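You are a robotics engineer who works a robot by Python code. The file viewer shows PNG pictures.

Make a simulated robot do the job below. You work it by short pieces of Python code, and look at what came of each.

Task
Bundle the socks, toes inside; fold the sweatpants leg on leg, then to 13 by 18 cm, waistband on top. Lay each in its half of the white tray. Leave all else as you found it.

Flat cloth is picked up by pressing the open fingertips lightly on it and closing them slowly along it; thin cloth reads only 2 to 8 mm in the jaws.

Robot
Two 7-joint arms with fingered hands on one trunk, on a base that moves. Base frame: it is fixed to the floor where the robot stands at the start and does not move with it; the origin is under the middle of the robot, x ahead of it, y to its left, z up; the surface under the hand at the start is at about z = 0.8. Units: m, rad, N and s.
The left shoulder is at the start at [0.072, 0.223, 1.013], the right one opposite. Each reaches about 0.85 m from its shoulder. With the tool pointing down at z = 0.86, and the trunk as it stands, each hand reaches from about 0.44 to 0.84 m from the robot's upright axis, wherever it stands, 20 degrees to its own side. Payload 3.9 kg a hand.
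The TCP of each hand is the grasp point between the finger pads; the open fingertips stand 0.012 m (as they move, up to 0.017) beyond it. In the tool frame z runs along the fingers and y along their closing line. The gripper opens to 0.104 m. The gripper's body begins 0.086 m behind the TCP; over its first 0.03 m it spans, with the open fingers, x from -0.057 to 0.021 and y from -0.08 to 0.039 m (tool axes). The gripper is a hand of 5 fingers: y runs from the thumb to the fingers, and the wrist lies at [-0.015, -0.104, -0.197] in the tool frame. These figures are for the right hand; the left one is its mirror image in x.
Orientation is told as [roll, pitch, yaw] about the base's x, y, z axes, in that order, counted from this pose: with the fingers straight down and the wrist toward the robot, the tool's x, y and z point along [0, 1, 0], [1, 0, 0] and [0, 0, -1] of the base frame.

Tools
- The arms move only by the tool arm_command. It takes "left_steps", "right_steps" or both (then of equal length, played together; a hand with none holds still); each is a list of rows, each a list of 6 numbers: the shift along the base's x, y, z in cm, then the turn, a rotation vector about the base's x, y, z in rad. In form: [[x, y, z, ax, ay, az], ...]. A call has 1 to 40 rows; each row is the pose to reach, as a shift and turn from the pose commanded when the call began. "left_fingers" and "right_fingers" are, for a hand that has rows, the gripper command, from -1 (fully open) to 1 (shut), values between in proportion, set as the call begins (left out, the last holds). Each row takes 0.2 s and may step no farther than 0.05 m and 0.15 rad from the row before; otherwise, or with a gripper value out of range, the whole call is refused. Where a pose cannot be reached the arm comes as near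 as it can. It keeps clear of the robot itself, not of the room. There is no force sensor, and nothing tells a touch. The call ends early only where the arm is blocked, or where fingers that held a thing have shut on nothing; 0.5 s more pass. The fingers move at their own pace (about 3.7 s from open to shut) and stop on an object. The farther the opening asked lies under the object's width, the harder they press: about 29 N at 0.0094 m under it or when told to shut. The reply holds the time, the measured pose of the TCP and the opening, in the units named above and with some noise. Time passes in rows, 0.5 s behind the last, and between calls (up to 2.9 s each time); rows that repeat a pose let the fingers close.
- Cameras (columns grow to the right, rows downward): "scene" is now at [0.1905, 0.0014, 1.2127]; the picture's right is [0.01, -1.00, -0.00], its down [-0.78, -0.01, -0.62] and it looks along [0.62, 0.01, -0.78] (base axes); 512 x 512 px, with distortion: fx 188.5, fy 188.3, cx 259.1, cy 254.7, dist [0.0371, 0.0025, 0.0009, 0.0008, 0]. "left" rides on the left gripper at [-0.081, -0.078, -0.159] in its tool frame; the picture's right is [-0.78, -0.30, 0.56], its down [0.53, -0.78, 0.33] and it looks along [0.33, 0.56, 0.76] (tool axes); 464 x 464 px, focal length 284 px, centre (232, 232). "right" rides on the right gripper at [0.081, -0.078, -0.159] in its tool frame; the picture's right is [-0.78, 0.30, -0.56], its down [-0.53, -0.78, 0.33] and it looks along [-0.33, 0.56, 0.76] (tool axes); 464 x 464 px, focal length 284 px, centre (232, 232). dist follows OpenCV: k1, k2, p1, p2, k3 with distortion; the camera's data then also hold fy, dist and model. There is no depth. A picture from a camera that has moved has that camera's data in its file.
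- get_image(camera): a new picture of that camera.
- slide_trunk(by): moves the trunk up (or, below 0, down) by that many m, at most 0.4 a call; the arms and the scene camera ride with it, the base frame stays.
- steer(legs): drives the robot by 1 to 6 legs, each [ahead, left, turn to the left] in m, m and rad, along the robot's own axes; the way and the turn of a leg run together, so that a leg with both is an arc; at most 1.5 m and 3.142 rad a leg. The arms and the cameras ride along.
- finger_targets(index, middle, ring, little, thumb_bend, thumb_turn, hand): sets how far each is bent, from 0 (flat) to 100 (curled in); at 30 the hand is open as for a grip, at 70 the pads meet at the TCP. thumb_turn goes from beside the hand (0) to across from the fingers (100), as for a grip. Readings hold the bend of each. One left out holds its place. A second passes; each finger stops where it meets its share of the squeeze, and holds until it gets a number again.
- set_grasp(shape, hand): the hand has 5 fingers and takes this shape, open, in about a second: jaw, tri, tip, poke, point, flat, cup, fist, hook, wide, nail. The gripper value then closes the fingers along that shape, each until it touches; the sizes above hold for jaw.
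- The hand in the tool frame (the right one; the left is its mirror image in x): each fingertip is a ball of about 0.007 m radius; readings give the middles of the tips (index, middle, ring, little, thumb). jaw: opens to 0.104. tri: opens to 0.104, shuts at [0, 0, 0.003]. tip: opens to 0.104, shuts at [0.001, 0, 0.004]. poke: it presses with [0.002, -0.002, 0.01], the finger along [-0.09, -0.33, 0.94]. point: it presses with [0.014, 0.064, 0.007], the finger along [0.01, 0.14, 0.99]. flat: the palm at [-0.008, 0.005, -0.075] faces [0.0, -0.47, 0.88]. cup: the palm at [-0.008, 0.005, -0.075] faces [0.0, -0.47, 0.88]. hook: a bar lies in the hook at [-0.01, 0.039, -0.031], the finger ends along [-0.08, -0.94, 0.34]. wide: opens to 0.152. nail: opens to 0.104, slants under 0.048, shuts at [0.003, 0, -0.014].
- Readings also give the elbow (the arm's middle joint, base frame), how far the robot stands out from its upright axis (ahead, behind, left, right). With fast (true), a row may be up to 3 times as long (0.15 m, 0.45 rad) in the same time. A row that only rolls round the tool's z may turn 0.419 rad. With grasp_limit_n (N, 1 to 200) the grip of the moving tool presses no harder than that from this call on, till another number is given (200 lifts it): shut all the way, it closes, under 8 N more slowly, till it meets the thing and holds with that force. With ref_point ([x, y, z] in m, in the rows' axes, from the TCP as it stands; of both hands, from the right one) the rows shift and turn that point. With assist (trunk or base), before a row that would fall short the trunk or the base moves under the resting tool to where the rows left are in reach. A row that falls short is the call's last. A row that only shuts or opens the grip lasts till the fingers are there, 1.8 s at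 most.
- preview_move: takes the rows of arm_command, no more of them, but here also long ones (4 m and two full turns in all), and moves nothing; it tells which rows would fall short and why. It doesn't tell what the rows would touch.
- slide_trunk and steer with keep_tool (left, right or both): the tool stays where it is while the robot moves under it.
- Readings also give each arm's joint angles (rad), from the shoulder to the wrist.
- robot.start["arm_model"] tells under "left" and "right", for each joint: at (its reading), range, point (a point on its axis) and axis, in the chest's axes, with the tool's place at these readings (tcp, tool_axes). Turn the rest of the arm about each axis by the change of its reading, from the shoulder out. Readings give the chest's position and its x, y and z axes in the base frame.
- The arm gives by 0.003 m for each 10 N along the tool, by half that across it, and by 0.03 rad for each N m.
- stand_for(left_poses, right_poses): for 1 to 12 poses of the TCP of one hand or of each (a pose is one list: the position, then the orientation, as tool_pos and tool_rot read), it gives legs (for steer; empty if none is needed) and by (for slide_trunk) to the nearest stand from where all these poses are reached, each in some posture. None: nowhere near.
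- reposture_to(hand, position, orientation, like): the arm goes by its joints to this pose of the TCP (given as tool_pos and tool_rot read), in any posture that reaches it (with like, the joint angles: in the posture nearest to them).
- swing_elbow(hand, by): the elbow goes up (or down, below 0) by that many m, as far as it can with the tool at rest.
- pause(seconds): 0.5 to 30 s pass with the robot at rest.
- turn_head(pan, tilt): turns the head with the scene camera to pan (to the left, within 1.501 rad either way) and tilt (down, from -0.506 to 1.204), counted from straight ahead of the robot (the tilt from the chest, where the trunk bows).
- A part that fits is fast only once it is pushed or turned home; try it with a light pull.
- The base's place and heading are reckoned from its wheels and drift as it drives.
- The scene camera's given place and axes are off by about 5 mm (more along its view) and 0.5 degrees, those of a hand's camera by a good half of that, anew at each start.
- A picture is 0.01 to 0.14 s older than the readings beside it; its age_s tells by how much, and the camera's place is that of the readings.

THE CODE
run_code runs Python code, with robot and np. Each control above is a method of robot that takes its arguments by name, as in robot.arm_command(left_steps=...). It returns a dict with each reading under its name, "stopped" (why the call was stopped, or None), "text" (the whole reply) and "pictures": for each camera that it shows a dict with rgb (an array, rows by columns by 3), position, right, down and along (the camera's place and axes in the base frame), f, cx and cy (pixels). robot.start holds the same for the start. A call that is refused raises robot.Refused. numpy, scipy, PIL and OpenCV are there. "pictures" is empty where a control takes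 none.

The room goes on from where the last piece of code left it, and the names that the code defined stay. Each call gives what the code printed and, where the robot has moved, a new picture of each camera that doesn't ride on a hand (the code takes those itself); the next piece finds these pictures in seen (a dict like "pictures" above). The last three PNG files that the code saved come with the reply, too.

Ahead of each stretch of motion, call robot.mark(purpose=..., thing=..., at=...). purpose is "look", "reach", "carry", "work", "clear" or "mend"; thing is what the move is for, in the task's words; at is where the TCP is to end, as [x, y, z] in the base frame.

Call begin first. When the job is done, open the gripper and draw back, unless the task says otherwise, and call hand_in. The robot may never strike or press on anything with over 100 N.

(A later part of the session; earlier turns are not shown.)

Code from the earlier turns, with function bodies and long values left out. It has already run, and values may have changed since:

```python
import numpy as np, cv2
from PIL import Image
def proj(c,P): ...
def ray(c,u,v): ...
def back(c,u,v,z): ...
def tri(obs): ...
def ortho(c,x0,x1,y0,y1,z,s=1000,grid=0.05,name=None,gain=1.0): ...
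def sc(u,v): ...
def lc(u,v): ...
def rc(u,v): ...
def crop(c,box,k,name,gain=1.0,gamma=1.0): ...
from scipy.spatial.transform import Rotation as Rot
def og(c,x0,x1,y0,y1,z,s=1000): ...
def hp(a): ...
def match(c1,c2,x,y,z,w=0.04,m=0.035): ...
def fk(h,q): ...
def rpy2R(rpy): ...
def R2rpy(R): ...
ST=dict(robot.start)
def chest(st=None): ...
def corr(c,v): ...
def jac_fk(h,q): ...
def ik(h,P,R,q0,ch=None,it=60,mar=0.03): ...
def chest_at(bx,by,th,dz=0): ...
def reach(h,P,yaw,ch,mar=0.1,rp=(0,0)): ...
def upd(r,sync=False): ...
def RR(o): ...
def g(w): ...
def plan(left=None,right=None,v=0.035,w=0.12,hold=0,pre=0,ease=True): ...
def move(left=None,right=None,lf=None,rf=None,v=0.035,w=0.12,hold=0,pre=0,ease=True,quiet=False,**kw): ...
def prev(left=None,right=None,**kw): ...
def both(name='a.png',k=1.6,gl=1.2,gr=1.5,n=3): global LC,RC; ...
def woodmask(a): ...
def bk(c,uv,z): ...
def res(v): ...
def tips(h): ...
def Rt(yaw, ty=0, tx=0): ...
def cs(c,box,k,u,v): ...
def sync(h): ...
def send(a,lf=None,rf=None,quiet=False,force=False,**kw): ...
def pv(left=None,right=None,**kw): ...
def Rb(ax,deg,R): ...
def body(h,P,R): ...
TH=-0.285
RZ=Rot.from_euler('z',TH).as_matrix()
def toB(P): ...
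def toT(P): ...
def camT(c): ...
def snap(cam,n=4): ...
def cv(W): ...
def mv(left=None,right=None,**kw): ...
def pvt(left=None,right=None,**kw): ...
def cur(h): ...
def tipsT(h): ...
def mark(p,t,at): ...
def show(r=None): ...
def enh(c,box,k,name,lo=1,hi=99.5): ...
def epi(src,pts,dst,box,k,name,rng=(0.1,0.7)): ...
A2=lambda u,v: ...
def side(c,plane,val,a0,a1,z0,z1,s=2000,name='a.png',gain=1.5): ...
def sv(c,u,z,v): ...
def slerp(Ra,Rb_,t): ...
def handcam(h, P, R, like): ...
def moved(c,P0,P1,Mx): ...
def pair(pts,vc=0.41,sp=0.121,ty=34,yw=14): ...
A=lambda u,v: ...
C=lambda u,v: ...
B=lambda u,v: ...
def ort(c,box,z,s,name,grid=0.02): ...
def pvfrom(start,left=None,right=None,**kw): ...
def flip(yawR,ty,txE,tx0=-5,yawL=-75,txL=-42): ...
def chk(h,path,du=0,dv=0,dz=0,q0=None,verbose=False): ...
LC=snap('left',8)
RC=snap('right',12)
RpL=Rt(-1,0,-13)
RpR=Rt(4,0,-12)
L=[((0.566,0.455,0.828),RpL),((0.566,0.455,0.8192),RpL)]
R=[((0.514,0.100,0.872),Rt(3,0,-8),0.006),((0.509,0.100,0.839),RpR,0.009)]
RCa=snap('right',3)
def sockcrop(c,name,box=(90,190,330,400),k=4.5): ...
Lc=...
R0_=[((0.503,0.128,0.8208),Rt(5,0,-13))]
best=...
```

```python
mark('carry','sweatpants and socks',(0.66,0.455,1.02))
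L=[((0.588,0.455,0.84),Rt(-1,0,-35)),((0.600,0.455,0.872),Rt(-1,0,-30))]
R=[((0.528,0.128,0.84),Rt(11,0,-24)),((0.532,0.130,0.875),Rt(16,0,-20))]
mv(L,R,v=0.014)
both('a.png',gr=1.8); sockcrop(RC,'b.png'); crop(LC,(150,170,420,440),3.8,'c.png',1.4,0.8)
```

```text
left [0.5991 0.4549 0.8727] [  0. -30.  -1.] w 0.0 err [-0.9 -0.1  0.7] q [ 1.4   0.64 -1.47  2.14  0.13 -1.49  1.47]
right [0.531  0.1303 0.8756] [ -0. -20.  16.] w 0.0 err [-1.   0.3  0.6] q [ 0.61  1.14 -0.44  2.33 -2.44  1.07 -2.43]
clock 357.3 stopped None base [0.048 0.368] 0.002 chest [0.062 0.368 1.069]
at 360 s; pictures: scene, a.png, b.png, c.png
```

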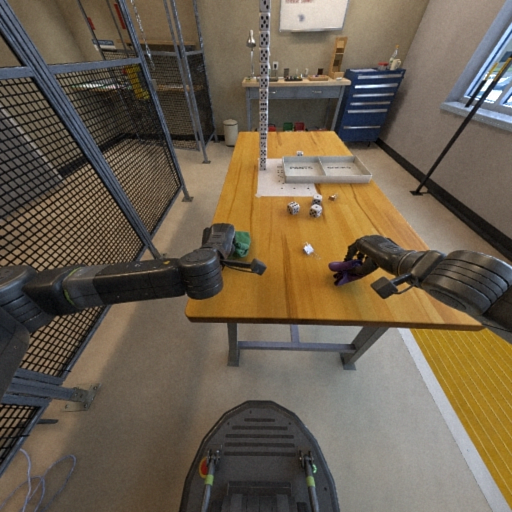

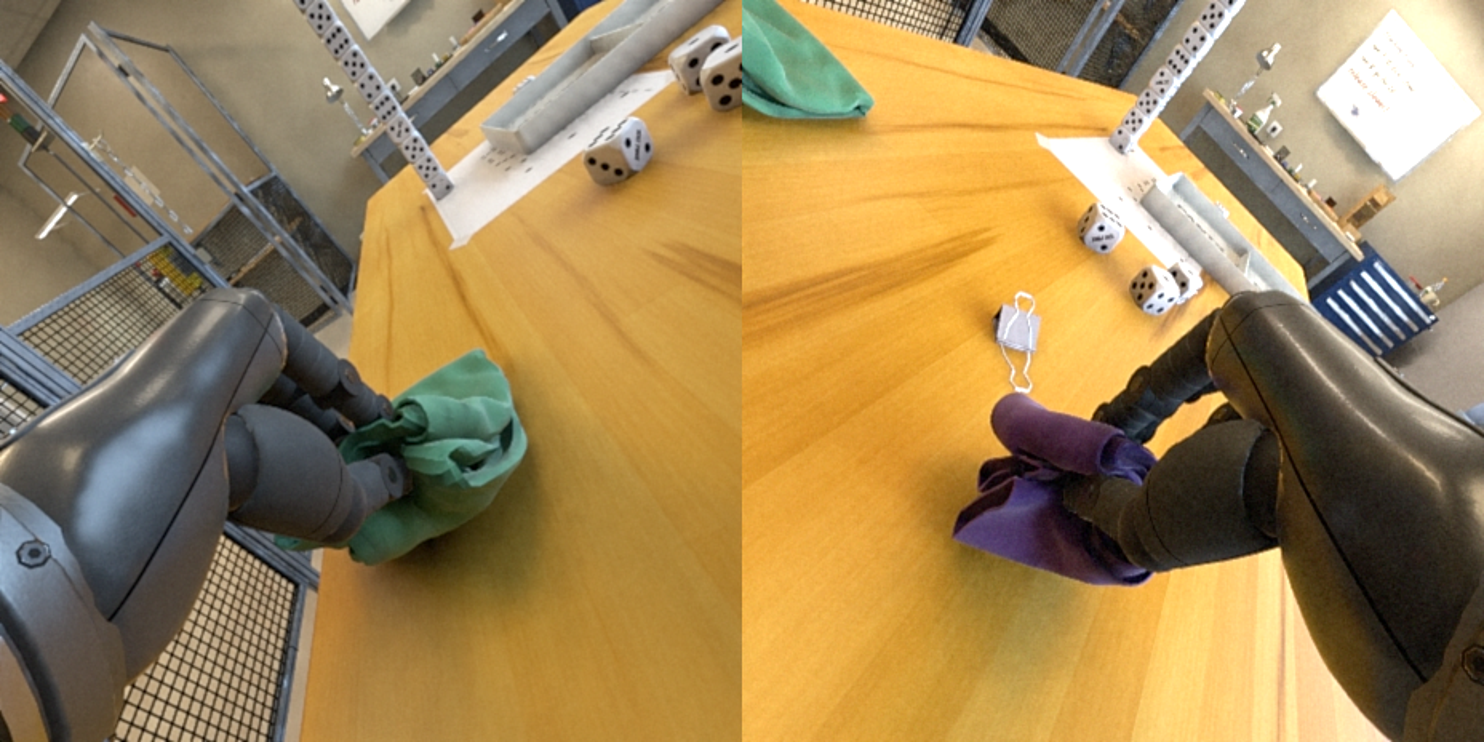

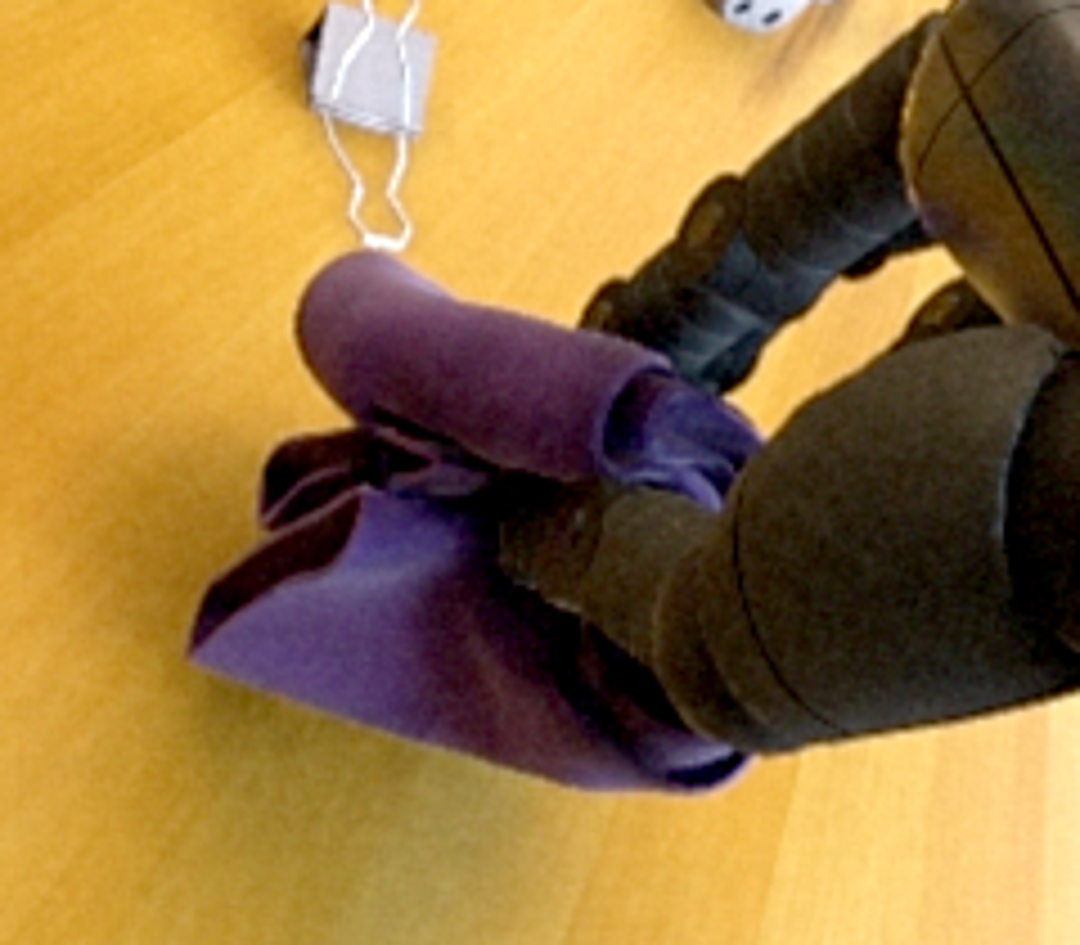

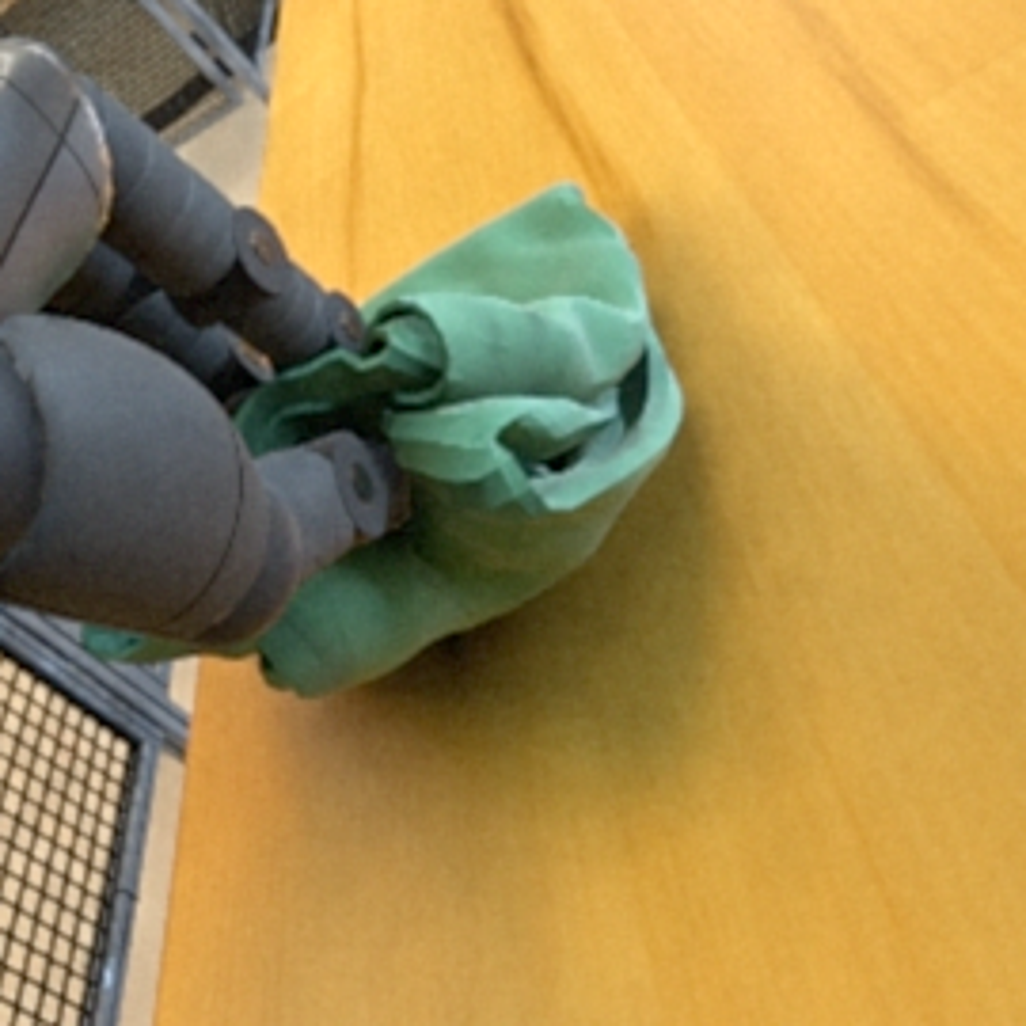

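```python
L=[((0.630,0.455,0.93),Rt(-1,0,-24)),((0.655,0.455,0.985),Rt(-1,0,-18)),((0.645,0.455,1.03),Rt(-1,0,-15))]
R=[((0.535,0.125,0.915),Rt(20,0,-17)),((0.535,0.12,0.95),Rt(24,0,-15)),((0.53,0.115,0.975),Rt(26,0,-14))]
mv(L,R,v=0.025)
both('a.png',gr=1.8); SC=snap('scene',6)
crop(SC,(170,130,420,330),4,'b.png',1.3,0.8)
ortho(SC,-0.6,3.4,-2.6,1.6,0.0,s=230,grid=0.2,name='c.png',gain=1.2)
```

```text
left [0.6448 0.4546 1.0305] [  0. -15.  -1.] w 0.0 err [-0.2 -0.4  0.5] q [ 1.76  0.51 -1.2   1.78  0.83 -1.58  1.1 ]
right [0.5295 0.1146 0.9756] [  0. -14.  26.] w 0.0 err [-0.5 -0.4  0.6] q [ 1.    1.14 -0.41  2.18 -1.87  1.3  -2.76]
clock 362.9 stopped None base [0.048 0.368] 0.002 chest [0.063 0.368 1.069]
at 367 s; pictures: scene, a.png, b.png, c.png
```

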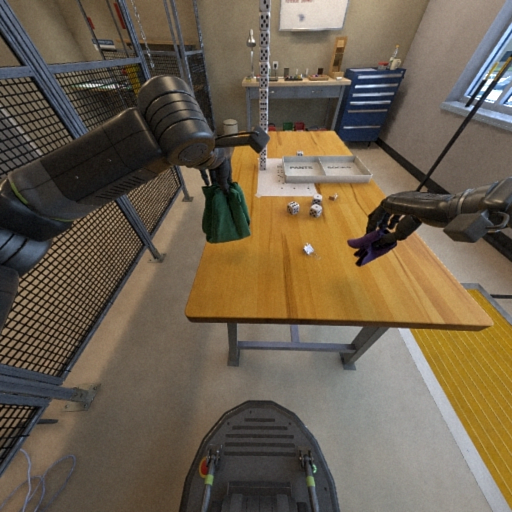

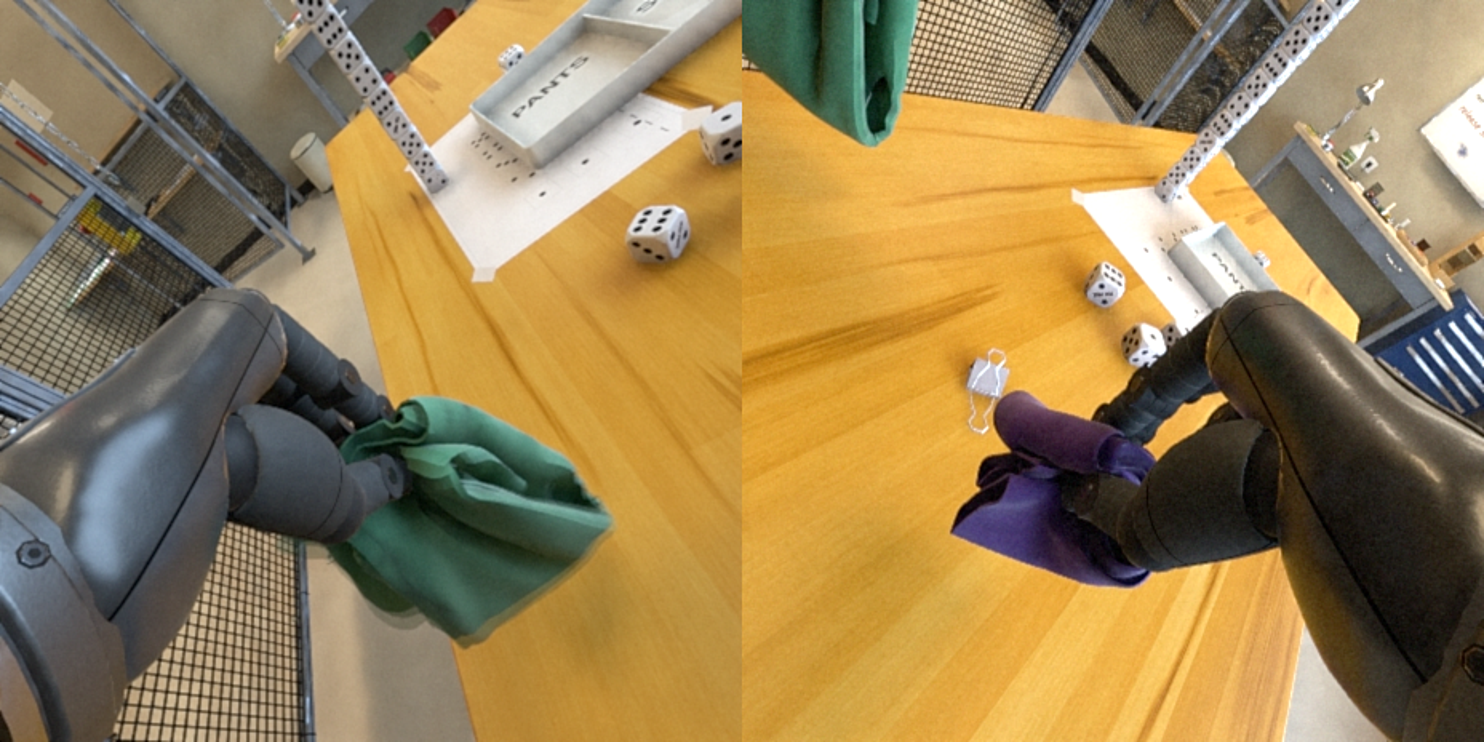

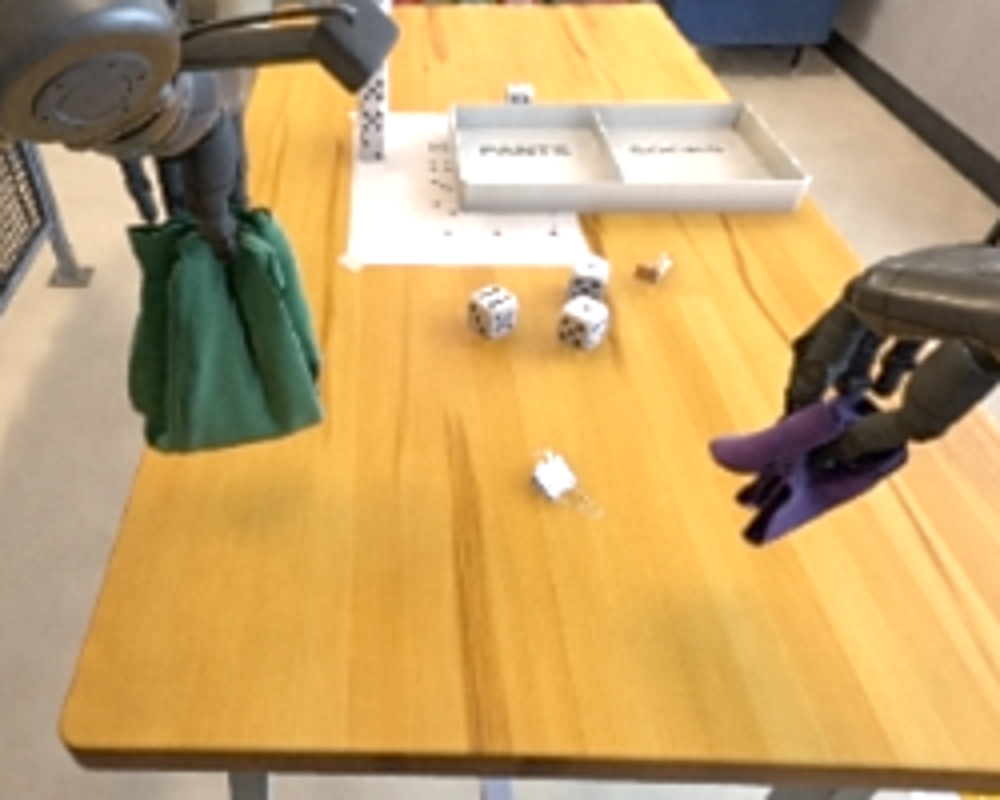

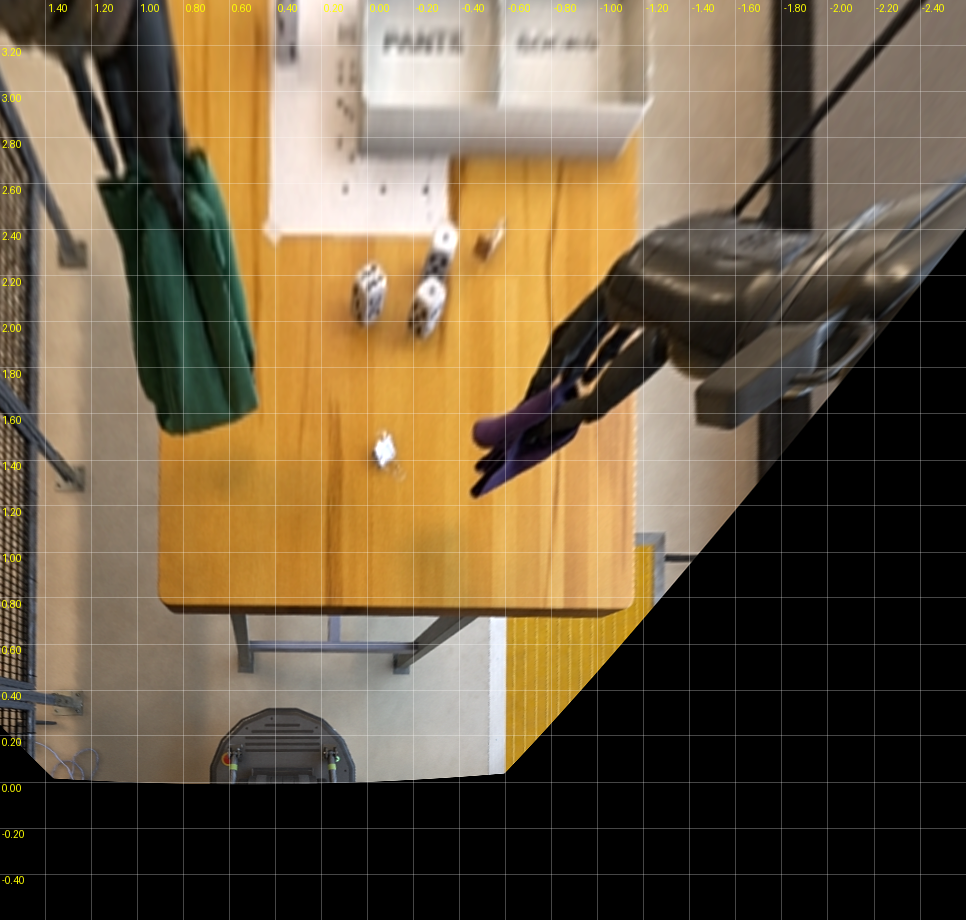

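```python
robot.mark(purpose='look',thing='floor to the right of the table',at=np.round(ST['left_tool_pos'],3).tolist())
r=robot.turn_head(pan=-1.3,tilt=0.75); upd(r)
SC=snap('scene',6)
crop(SC,(0,0,512,512),2,'a.png',1.2,0.85)
ortho(SC,-1.6,2.0,-2.2,0.8,0.0,s=300,grid=0.2,name='b.png',gain=1.3)
print(r['text'][:600])
```

```text
clock: 368.9
left_tool_pos: [0.7467, 0.2549, 1.0302]
left_tool_rot: [0.002, -0.264, -0.302]
left_width: 0.0
left_shape: jaw
left_bend: [66.0, 70.0, 72.0, 72.0, 68.0, 100.0]
left_fingertips: [[-0.0079, 0.0072, 0.005], [0.0141, 0.0052, 0.0044], [0.027, -0.0002, 0.0001], [0.043, 0.0014, -0.0132], [-0.0017, -0.0115, 0.0036]]
left_joint angles: [1.759, 0.513, -1.199, 1.777, 0.833, -1.578, 1.098]
left_elbow: [0.585, 0.597, 1.082]
right_tool_pos: [0.5406, -0.0388, 0.9754]
right_tool_rot: [0.002, -0.246, 0.166]
right_width: 0.0
right_shape: jaw
right_bend: [66.0, 69.0, 72.0, 72.0, 66.0, 99.0]
right_fi
at 369 s; pictures: scene, a.png, b.png
```

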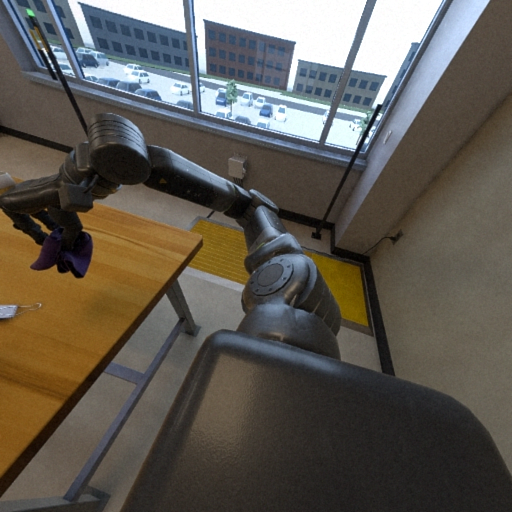

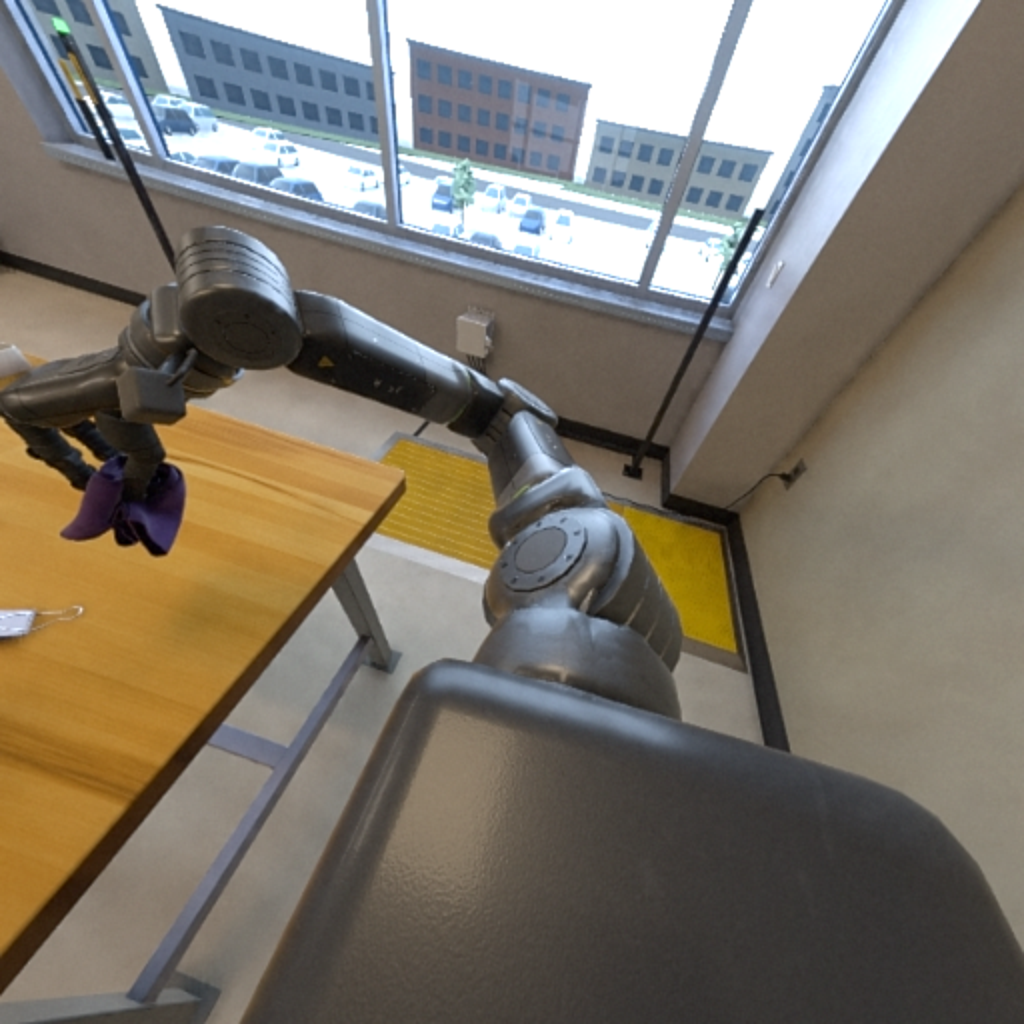

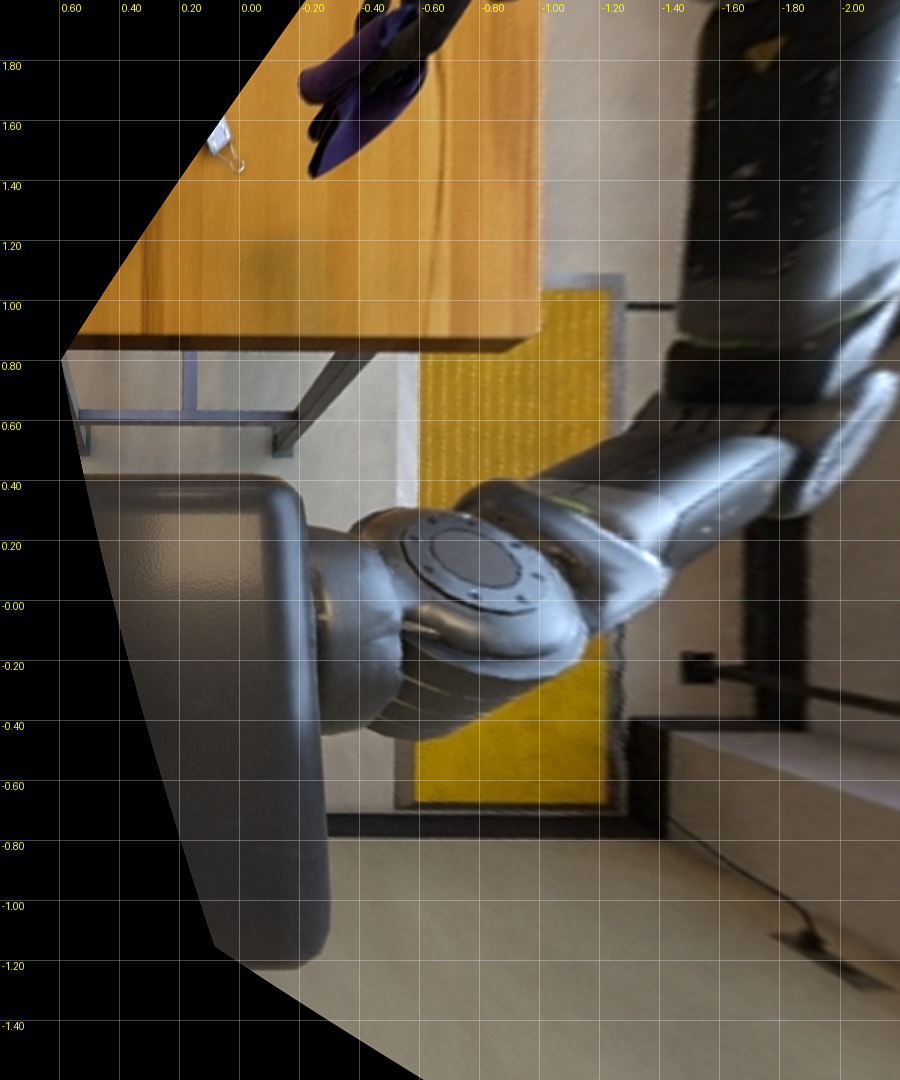

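```python
def poseB(P,R):
    Rb_=RZ@R
    R0=np.array([[0,1,0],[1,0,0],[0,0,-1.]]).T
    return np.round(toB(P),4).tolist()+np.round(Rot.from_matrix(Rb_@R0.T).as_euler('xyz'),4).tolist()
print(poseB(*cur('left')),ST['left_tool_pos'],ST['left_tool_rot'])
for name,ps in [('front',[((1.30,0.15,0.96),Rt(0,0,-40)),((1.17,0.15,0.86),Rt(0,0,-45))]),('right side',[((1.23,0.22,0.96),Rt(90,0,-15)),((1.23,0.09,0.85),Rt(90,0,-30))])]:
    try:
        s=robot.stand_for(left_poses=[poseB(*p) for p in ps]); print(name,s.get('text',s)[:500] if isinstance(s,dict) else s)
    except Exception as e: print(name,e)
crop(SC,(160,195,260,305),9,'a.png',1.2,0.85); crop(SC,(290,230,400,350),8,'b.png',1.6,0.8)
```

```text
[0.7469, 0.2553, 1.03, 0.0, -0.2618, -0.3024] [0.7467, 0.2549, 1.0302] [0.002, -0.264, -0.302]
front legs: [[0.75, -0.75, 0.0]]
by: 0.0
right side legs: [[0.75, -0.75, 0.0]]
by: 0.0
at 369 s; pictures: scene, a.png, b.png
```

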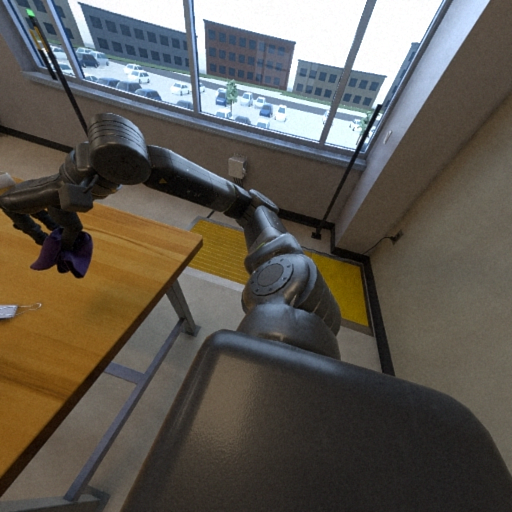

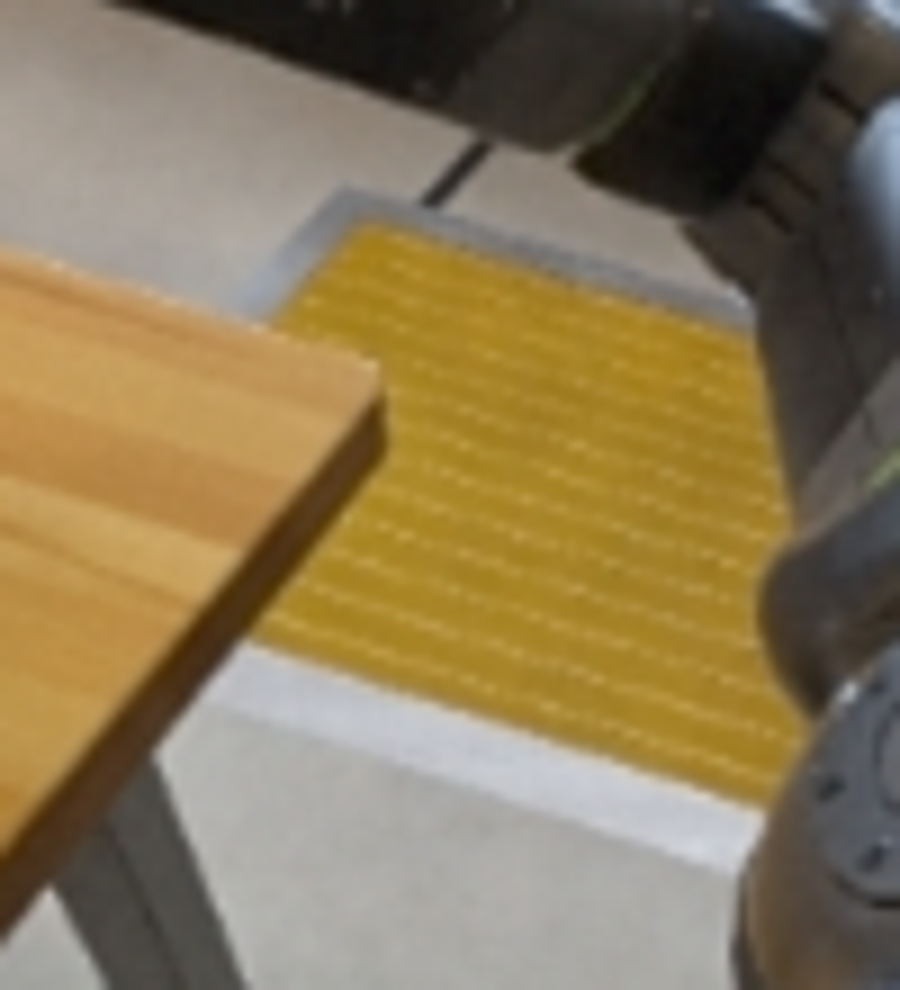

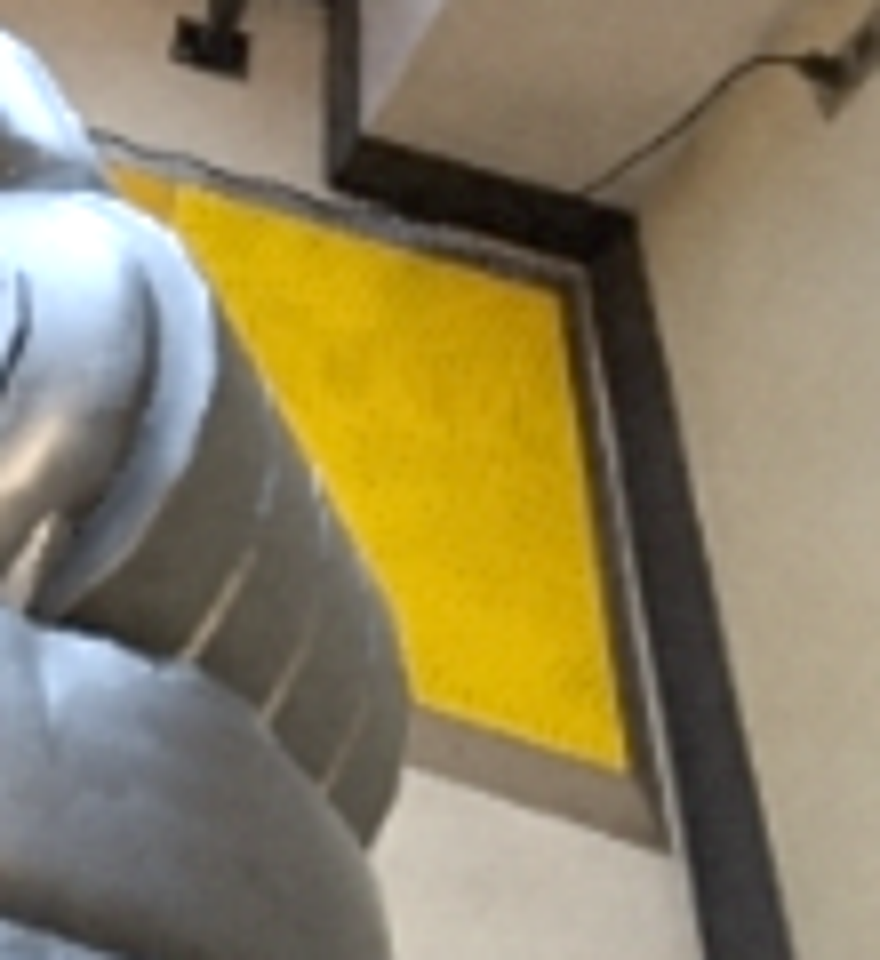

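```python
LC=snap('left',8); RC=snap('right',8)
crop(LC,(240,0,464,130),5.5,'a.png',1.05,1.1); crop(RC,(240,90,360,200),9,'b.png',1.3,1.1)
print(LC['position'],RC['position'])
```

```text
[0.52292046 0.37663502 1.16442554] [0.39324686 0.13709888 1.10825135]
at 369 s; pictures: a.png, b.png
```

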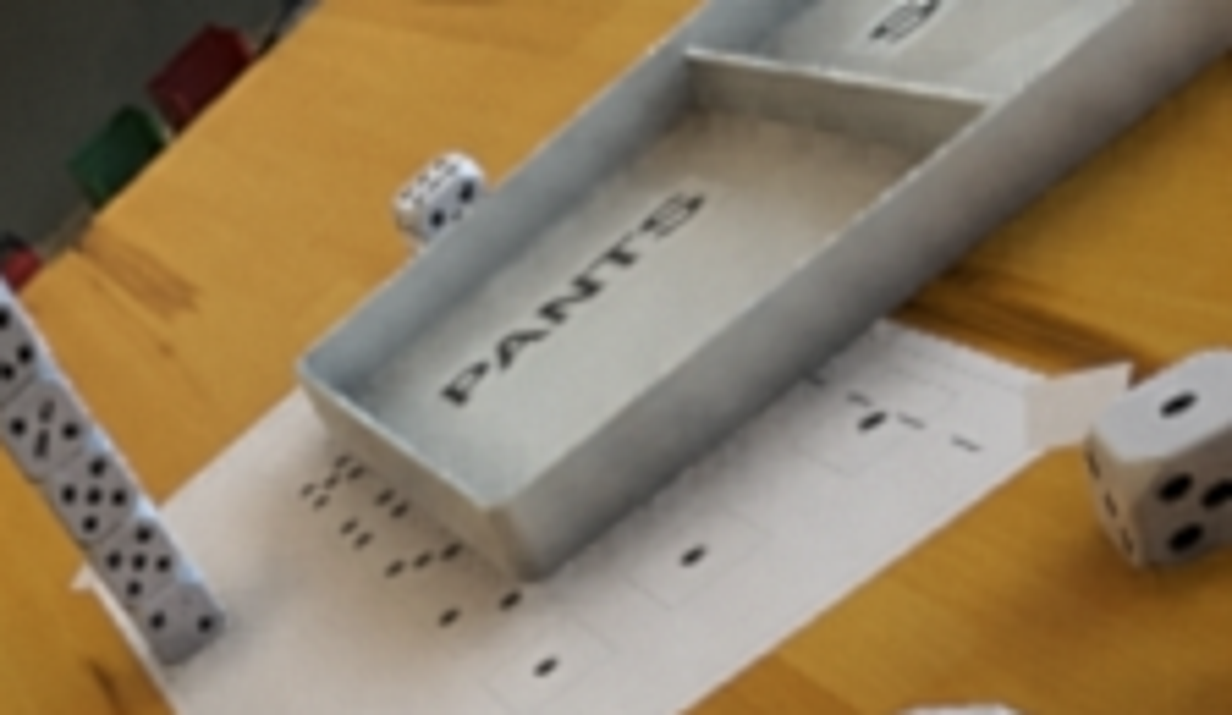

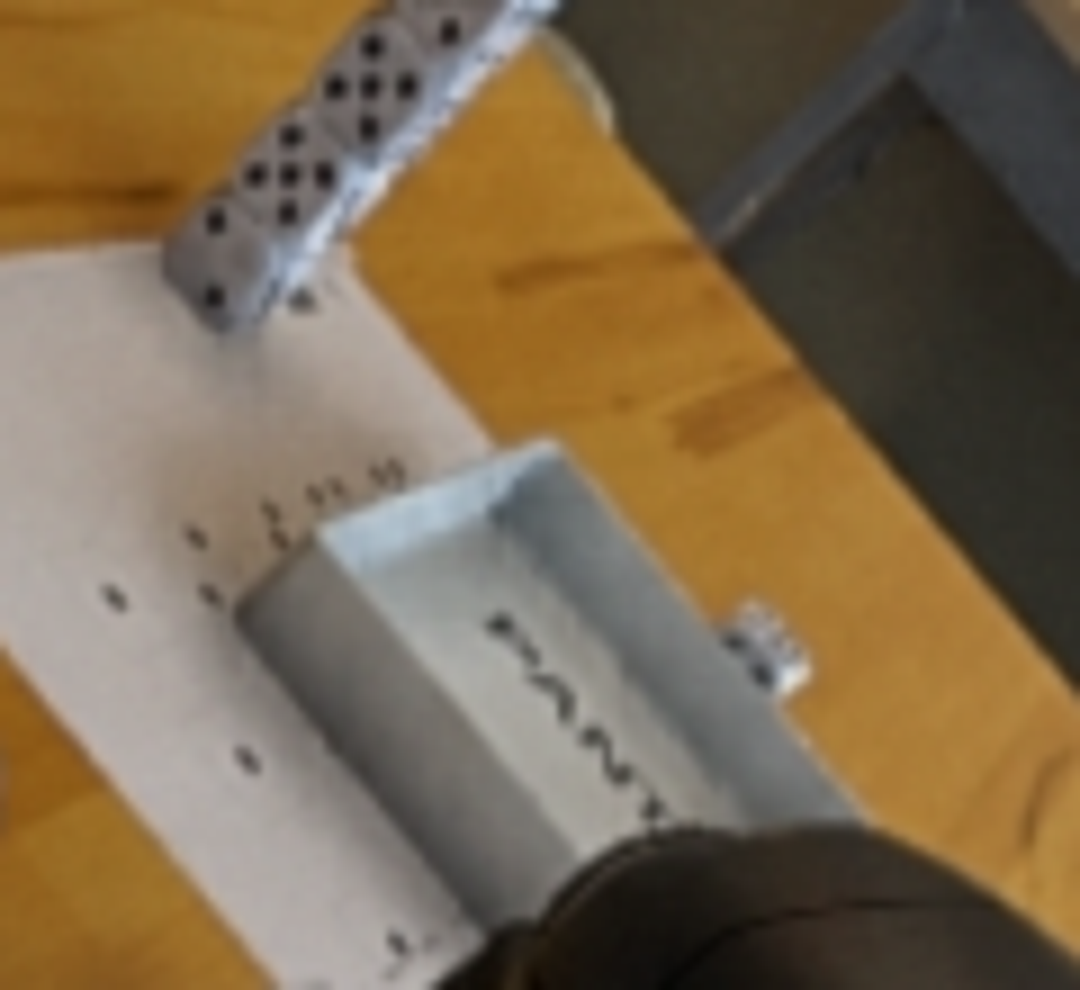

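```python
b1=(240,0);b2=(240,90)
for n,a,b in [('near left top',(495,508),(320,527)),('far left top',(303,365),(550,440)),('near left bottom',(530,578),(240,615)),('tower pip',(205,623),(215,297)),('paper dot',(545,667),(115,597)),('P',(455,390),(500,628))]:
    P,e=tri([cs(LC,b1,5.5,*a),cs(RC,b2,9,*b)]); print(n,np.round(P,4),e)
for z in (0.835,0.845):
    print(z,[np.round(back(*cs(LC,b1,5.5,*p),z),3).tolist() for p in [(690,50),(990,103),(495,508),(303,365)]])
ortho(LC,1.05,1.5,-0.1,0.42,0.803,s=2000,grid=0.05,name='a.png')
```

```text
near left top [1.1235 0.248  0.8387] [array([0. , 0.1]), array([ 0.1, -0. ])]
far left top [1.3518 0.2461 0.8411] [array([0.1, 0.4]), array([ 0.3, -0.1])]
near left bottom [1.1305 0.2469 0.8002] [array([0. , 0.4]), array([ 0.3, -0.1])]
tower pip [1.2701 0.3525 0.8085] [array([0.1, 0.4]), array([ 0.3, -0.1])]
paper dot [1.0766 0.2678 0.7975] [array([0.1, 0.5]), array([ 0.4, -0.1])]
P [1.3002 0.2032 0.8023] [array([0.2, 1. ]), array([ 0.7, -0.2])]
0.835 [[1.348, 0.045, 0.835], [1.135, 0.049, 0.835], [1.131, 0.246, 0.835], [1.37, 0.243, 0.835]]
0.845 [[1.323, 0.055, 0.845], [1.116, 0.059, 0.845], [1.112, 0.25, 0.845], [1.344, 0.247, 0.845]]
at 369 s; pictures: a.png
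```

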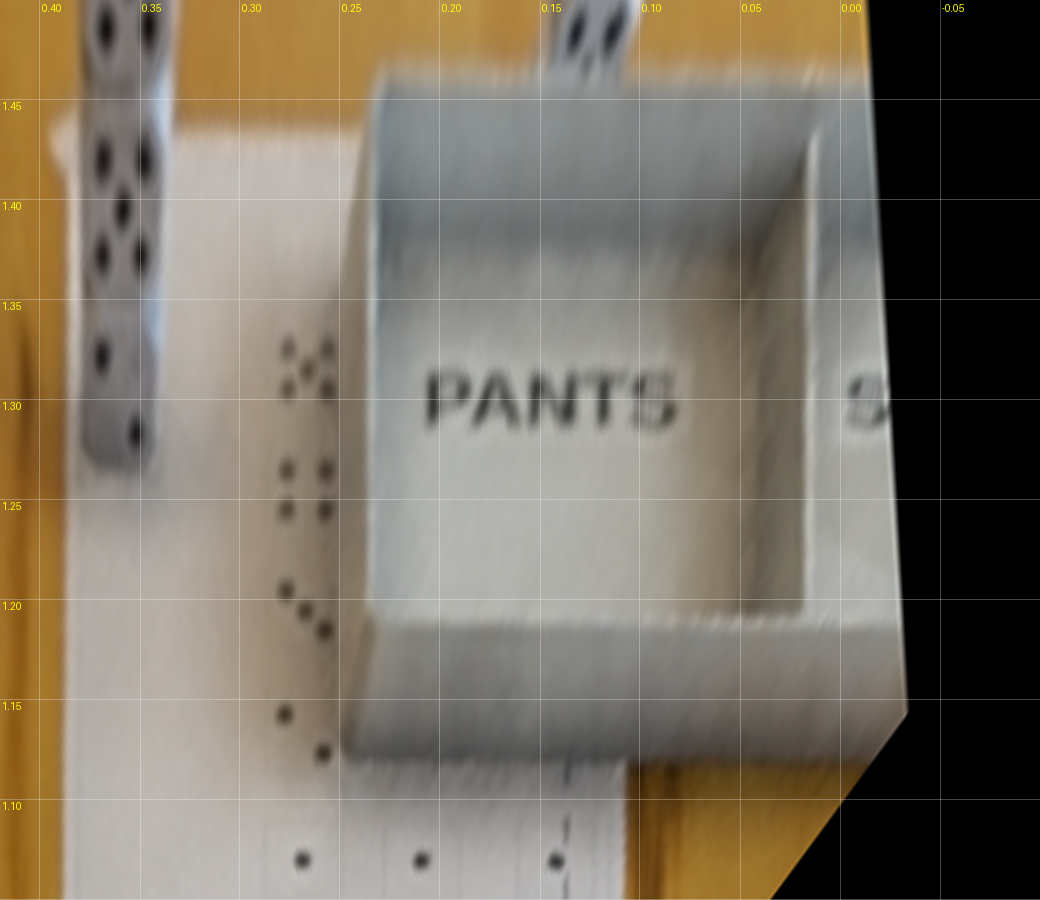

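```python
mark('carry','sweatpants and socks, to the white tray',(1.195,0.10,1.03))
r=robot.turn_head(pan=0.0,tilt=0.70); upd(r)
x,y,hd=ST['robot x, y, heading']; p0=toT((x,y,0))[:2]; h0=hd-TH
def leg(p0,h0,p1,h1):
    th=h1-h0; D=np.array(p1)-np.array(p0); c,s=np.cos(h0+th/2),np.sin(h0+th/2)
    k=1 if abs(th)<1e-6 else (th/2)/np.sin(th/2)
    return [round(float(k*(c*D[0]+s*D[1])),4),round(float(k*(-s*D[0]+c*D[1])),4),round(float(th),4)]
p1=(0.12,-0.54); p2=(1.02,-0.50); h2=np.radians(65)
legs=[leg(p0,h0,p1,h0),leg(p1,h0,p2,h2)]; print(p0,h0,legs)
r=robot.steer(legs=legs); upd(r,True); print(r['stopped']); show()
both('a.png',gl=1.1,gr=1.4); SC=snap('scene',6)
ortho(SC,0.8,1.6,-0.35,0.5,0.803,s=1100,grid=0.05,name='b.png')
```

```text
[0.04831598 0.36823853] 0.0020000000000000018 [[0.0699, -0.9084, 0.0], [0.8234, -0.4756, 1.1325]]
None
left [1.1915 0.0531 1.032 ] [  0. -15.  64.] w 0.0 err [0. 0. 0.] q [ 1.76  0.61 -1.15  1.94  0.86 -1.64  1.14]
right [ 1.4516 -0.1976  0.9751] [ -0. -14.  91.] w 0.0 err [0. 0. 0.] q [ 1.03  1.17 -0.39  2.32 -1.88  1.35 -2.66]
clock 390.5 stopped None base [ 1.012 -0.522] 1.131 chest [ 1.057 -0.487  1.072]
at 393 s; pictures: scene, a.png, b.png
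```

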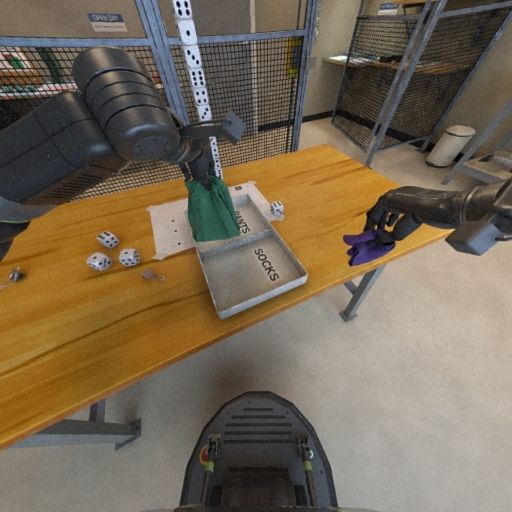

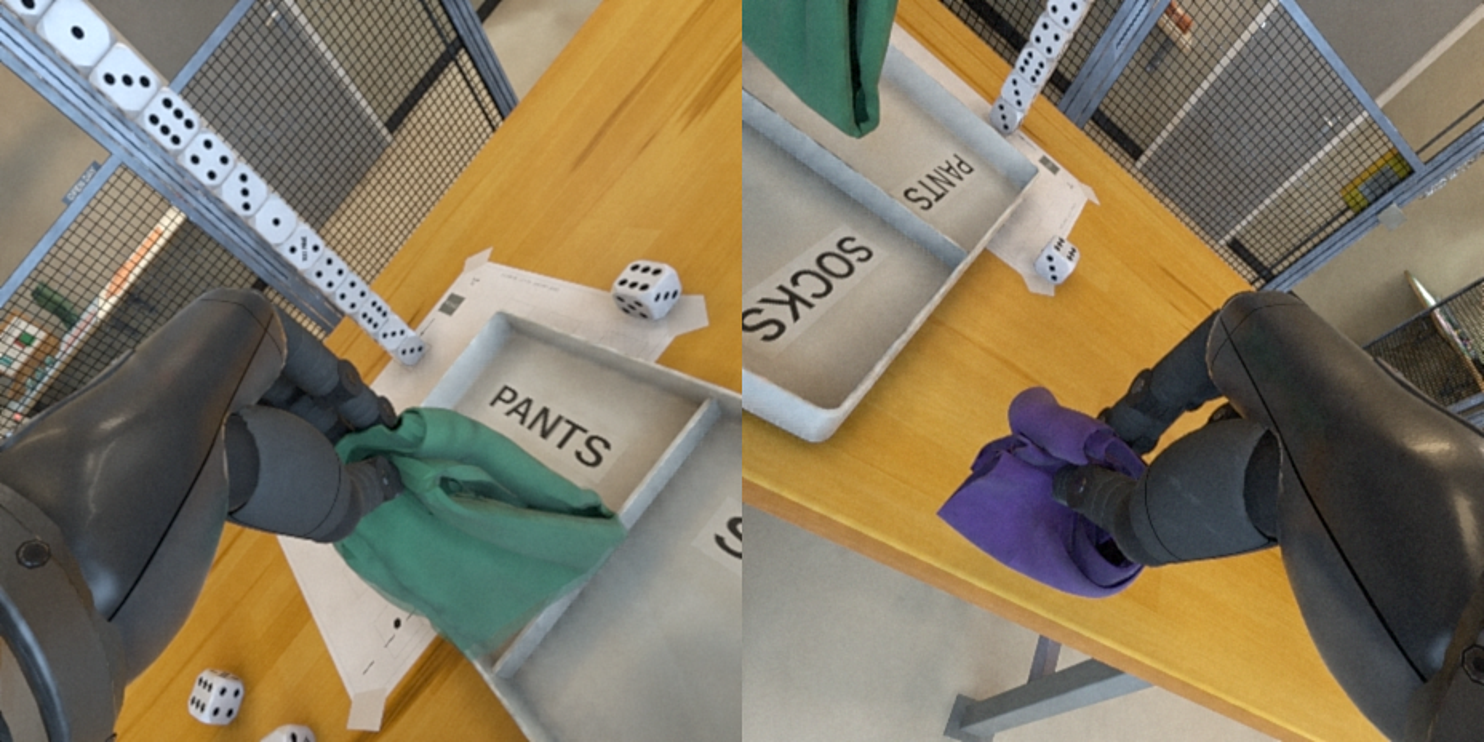

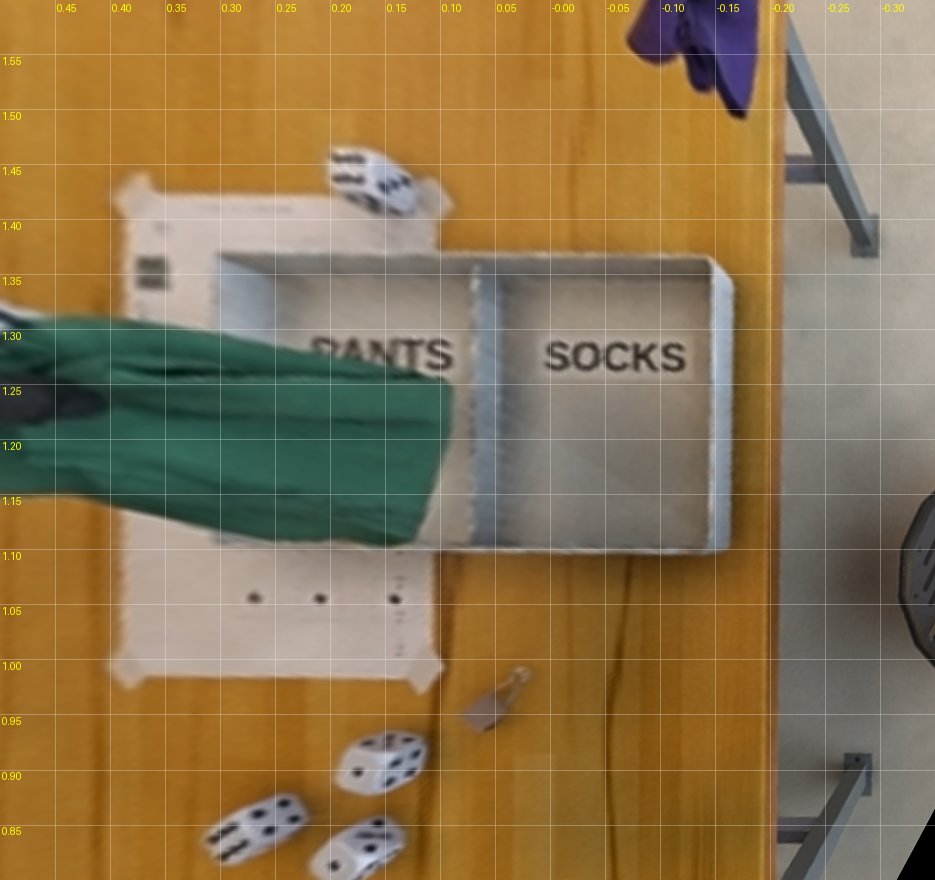

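```python
LC=snap('left',6); RC=snap('right',6); SC=snap('scene',6)
ims=[np.array(ortho(c,1.05,1.42,-0.2,0.4,0.84,s=1500,grid=0.05,gain=g)) for c,g in((LC,1.2),(RC,1.3))]
Image.fromarray(np.vstack(ims)).save('a.png')
ortho(SC,1.05,1.42,-0.2,0.4,0.84,s=1500,grid=0.05,gain=1.2,name='b.png')
a=crop(LC,(200,230,420,430),3.6,'c.png',1.3,0.8); b=crop(SC,(170,150,260,250),7.2,'c.png',1.5,0.8)
Image.fromarray(np.hstack([np.array(a),np.array(b)])).save('c.png')
print(LC['position'],RC['position'],SC['position'])
```

```text
[ 1.20947317 -0.08957491  1.16624538] [ 1.37341313 -0.31233429  1.10366356] [ 1.12066212 -0.36007144  1.26126604]
at 393 s; pictures: a.png, b.png, c.png
```

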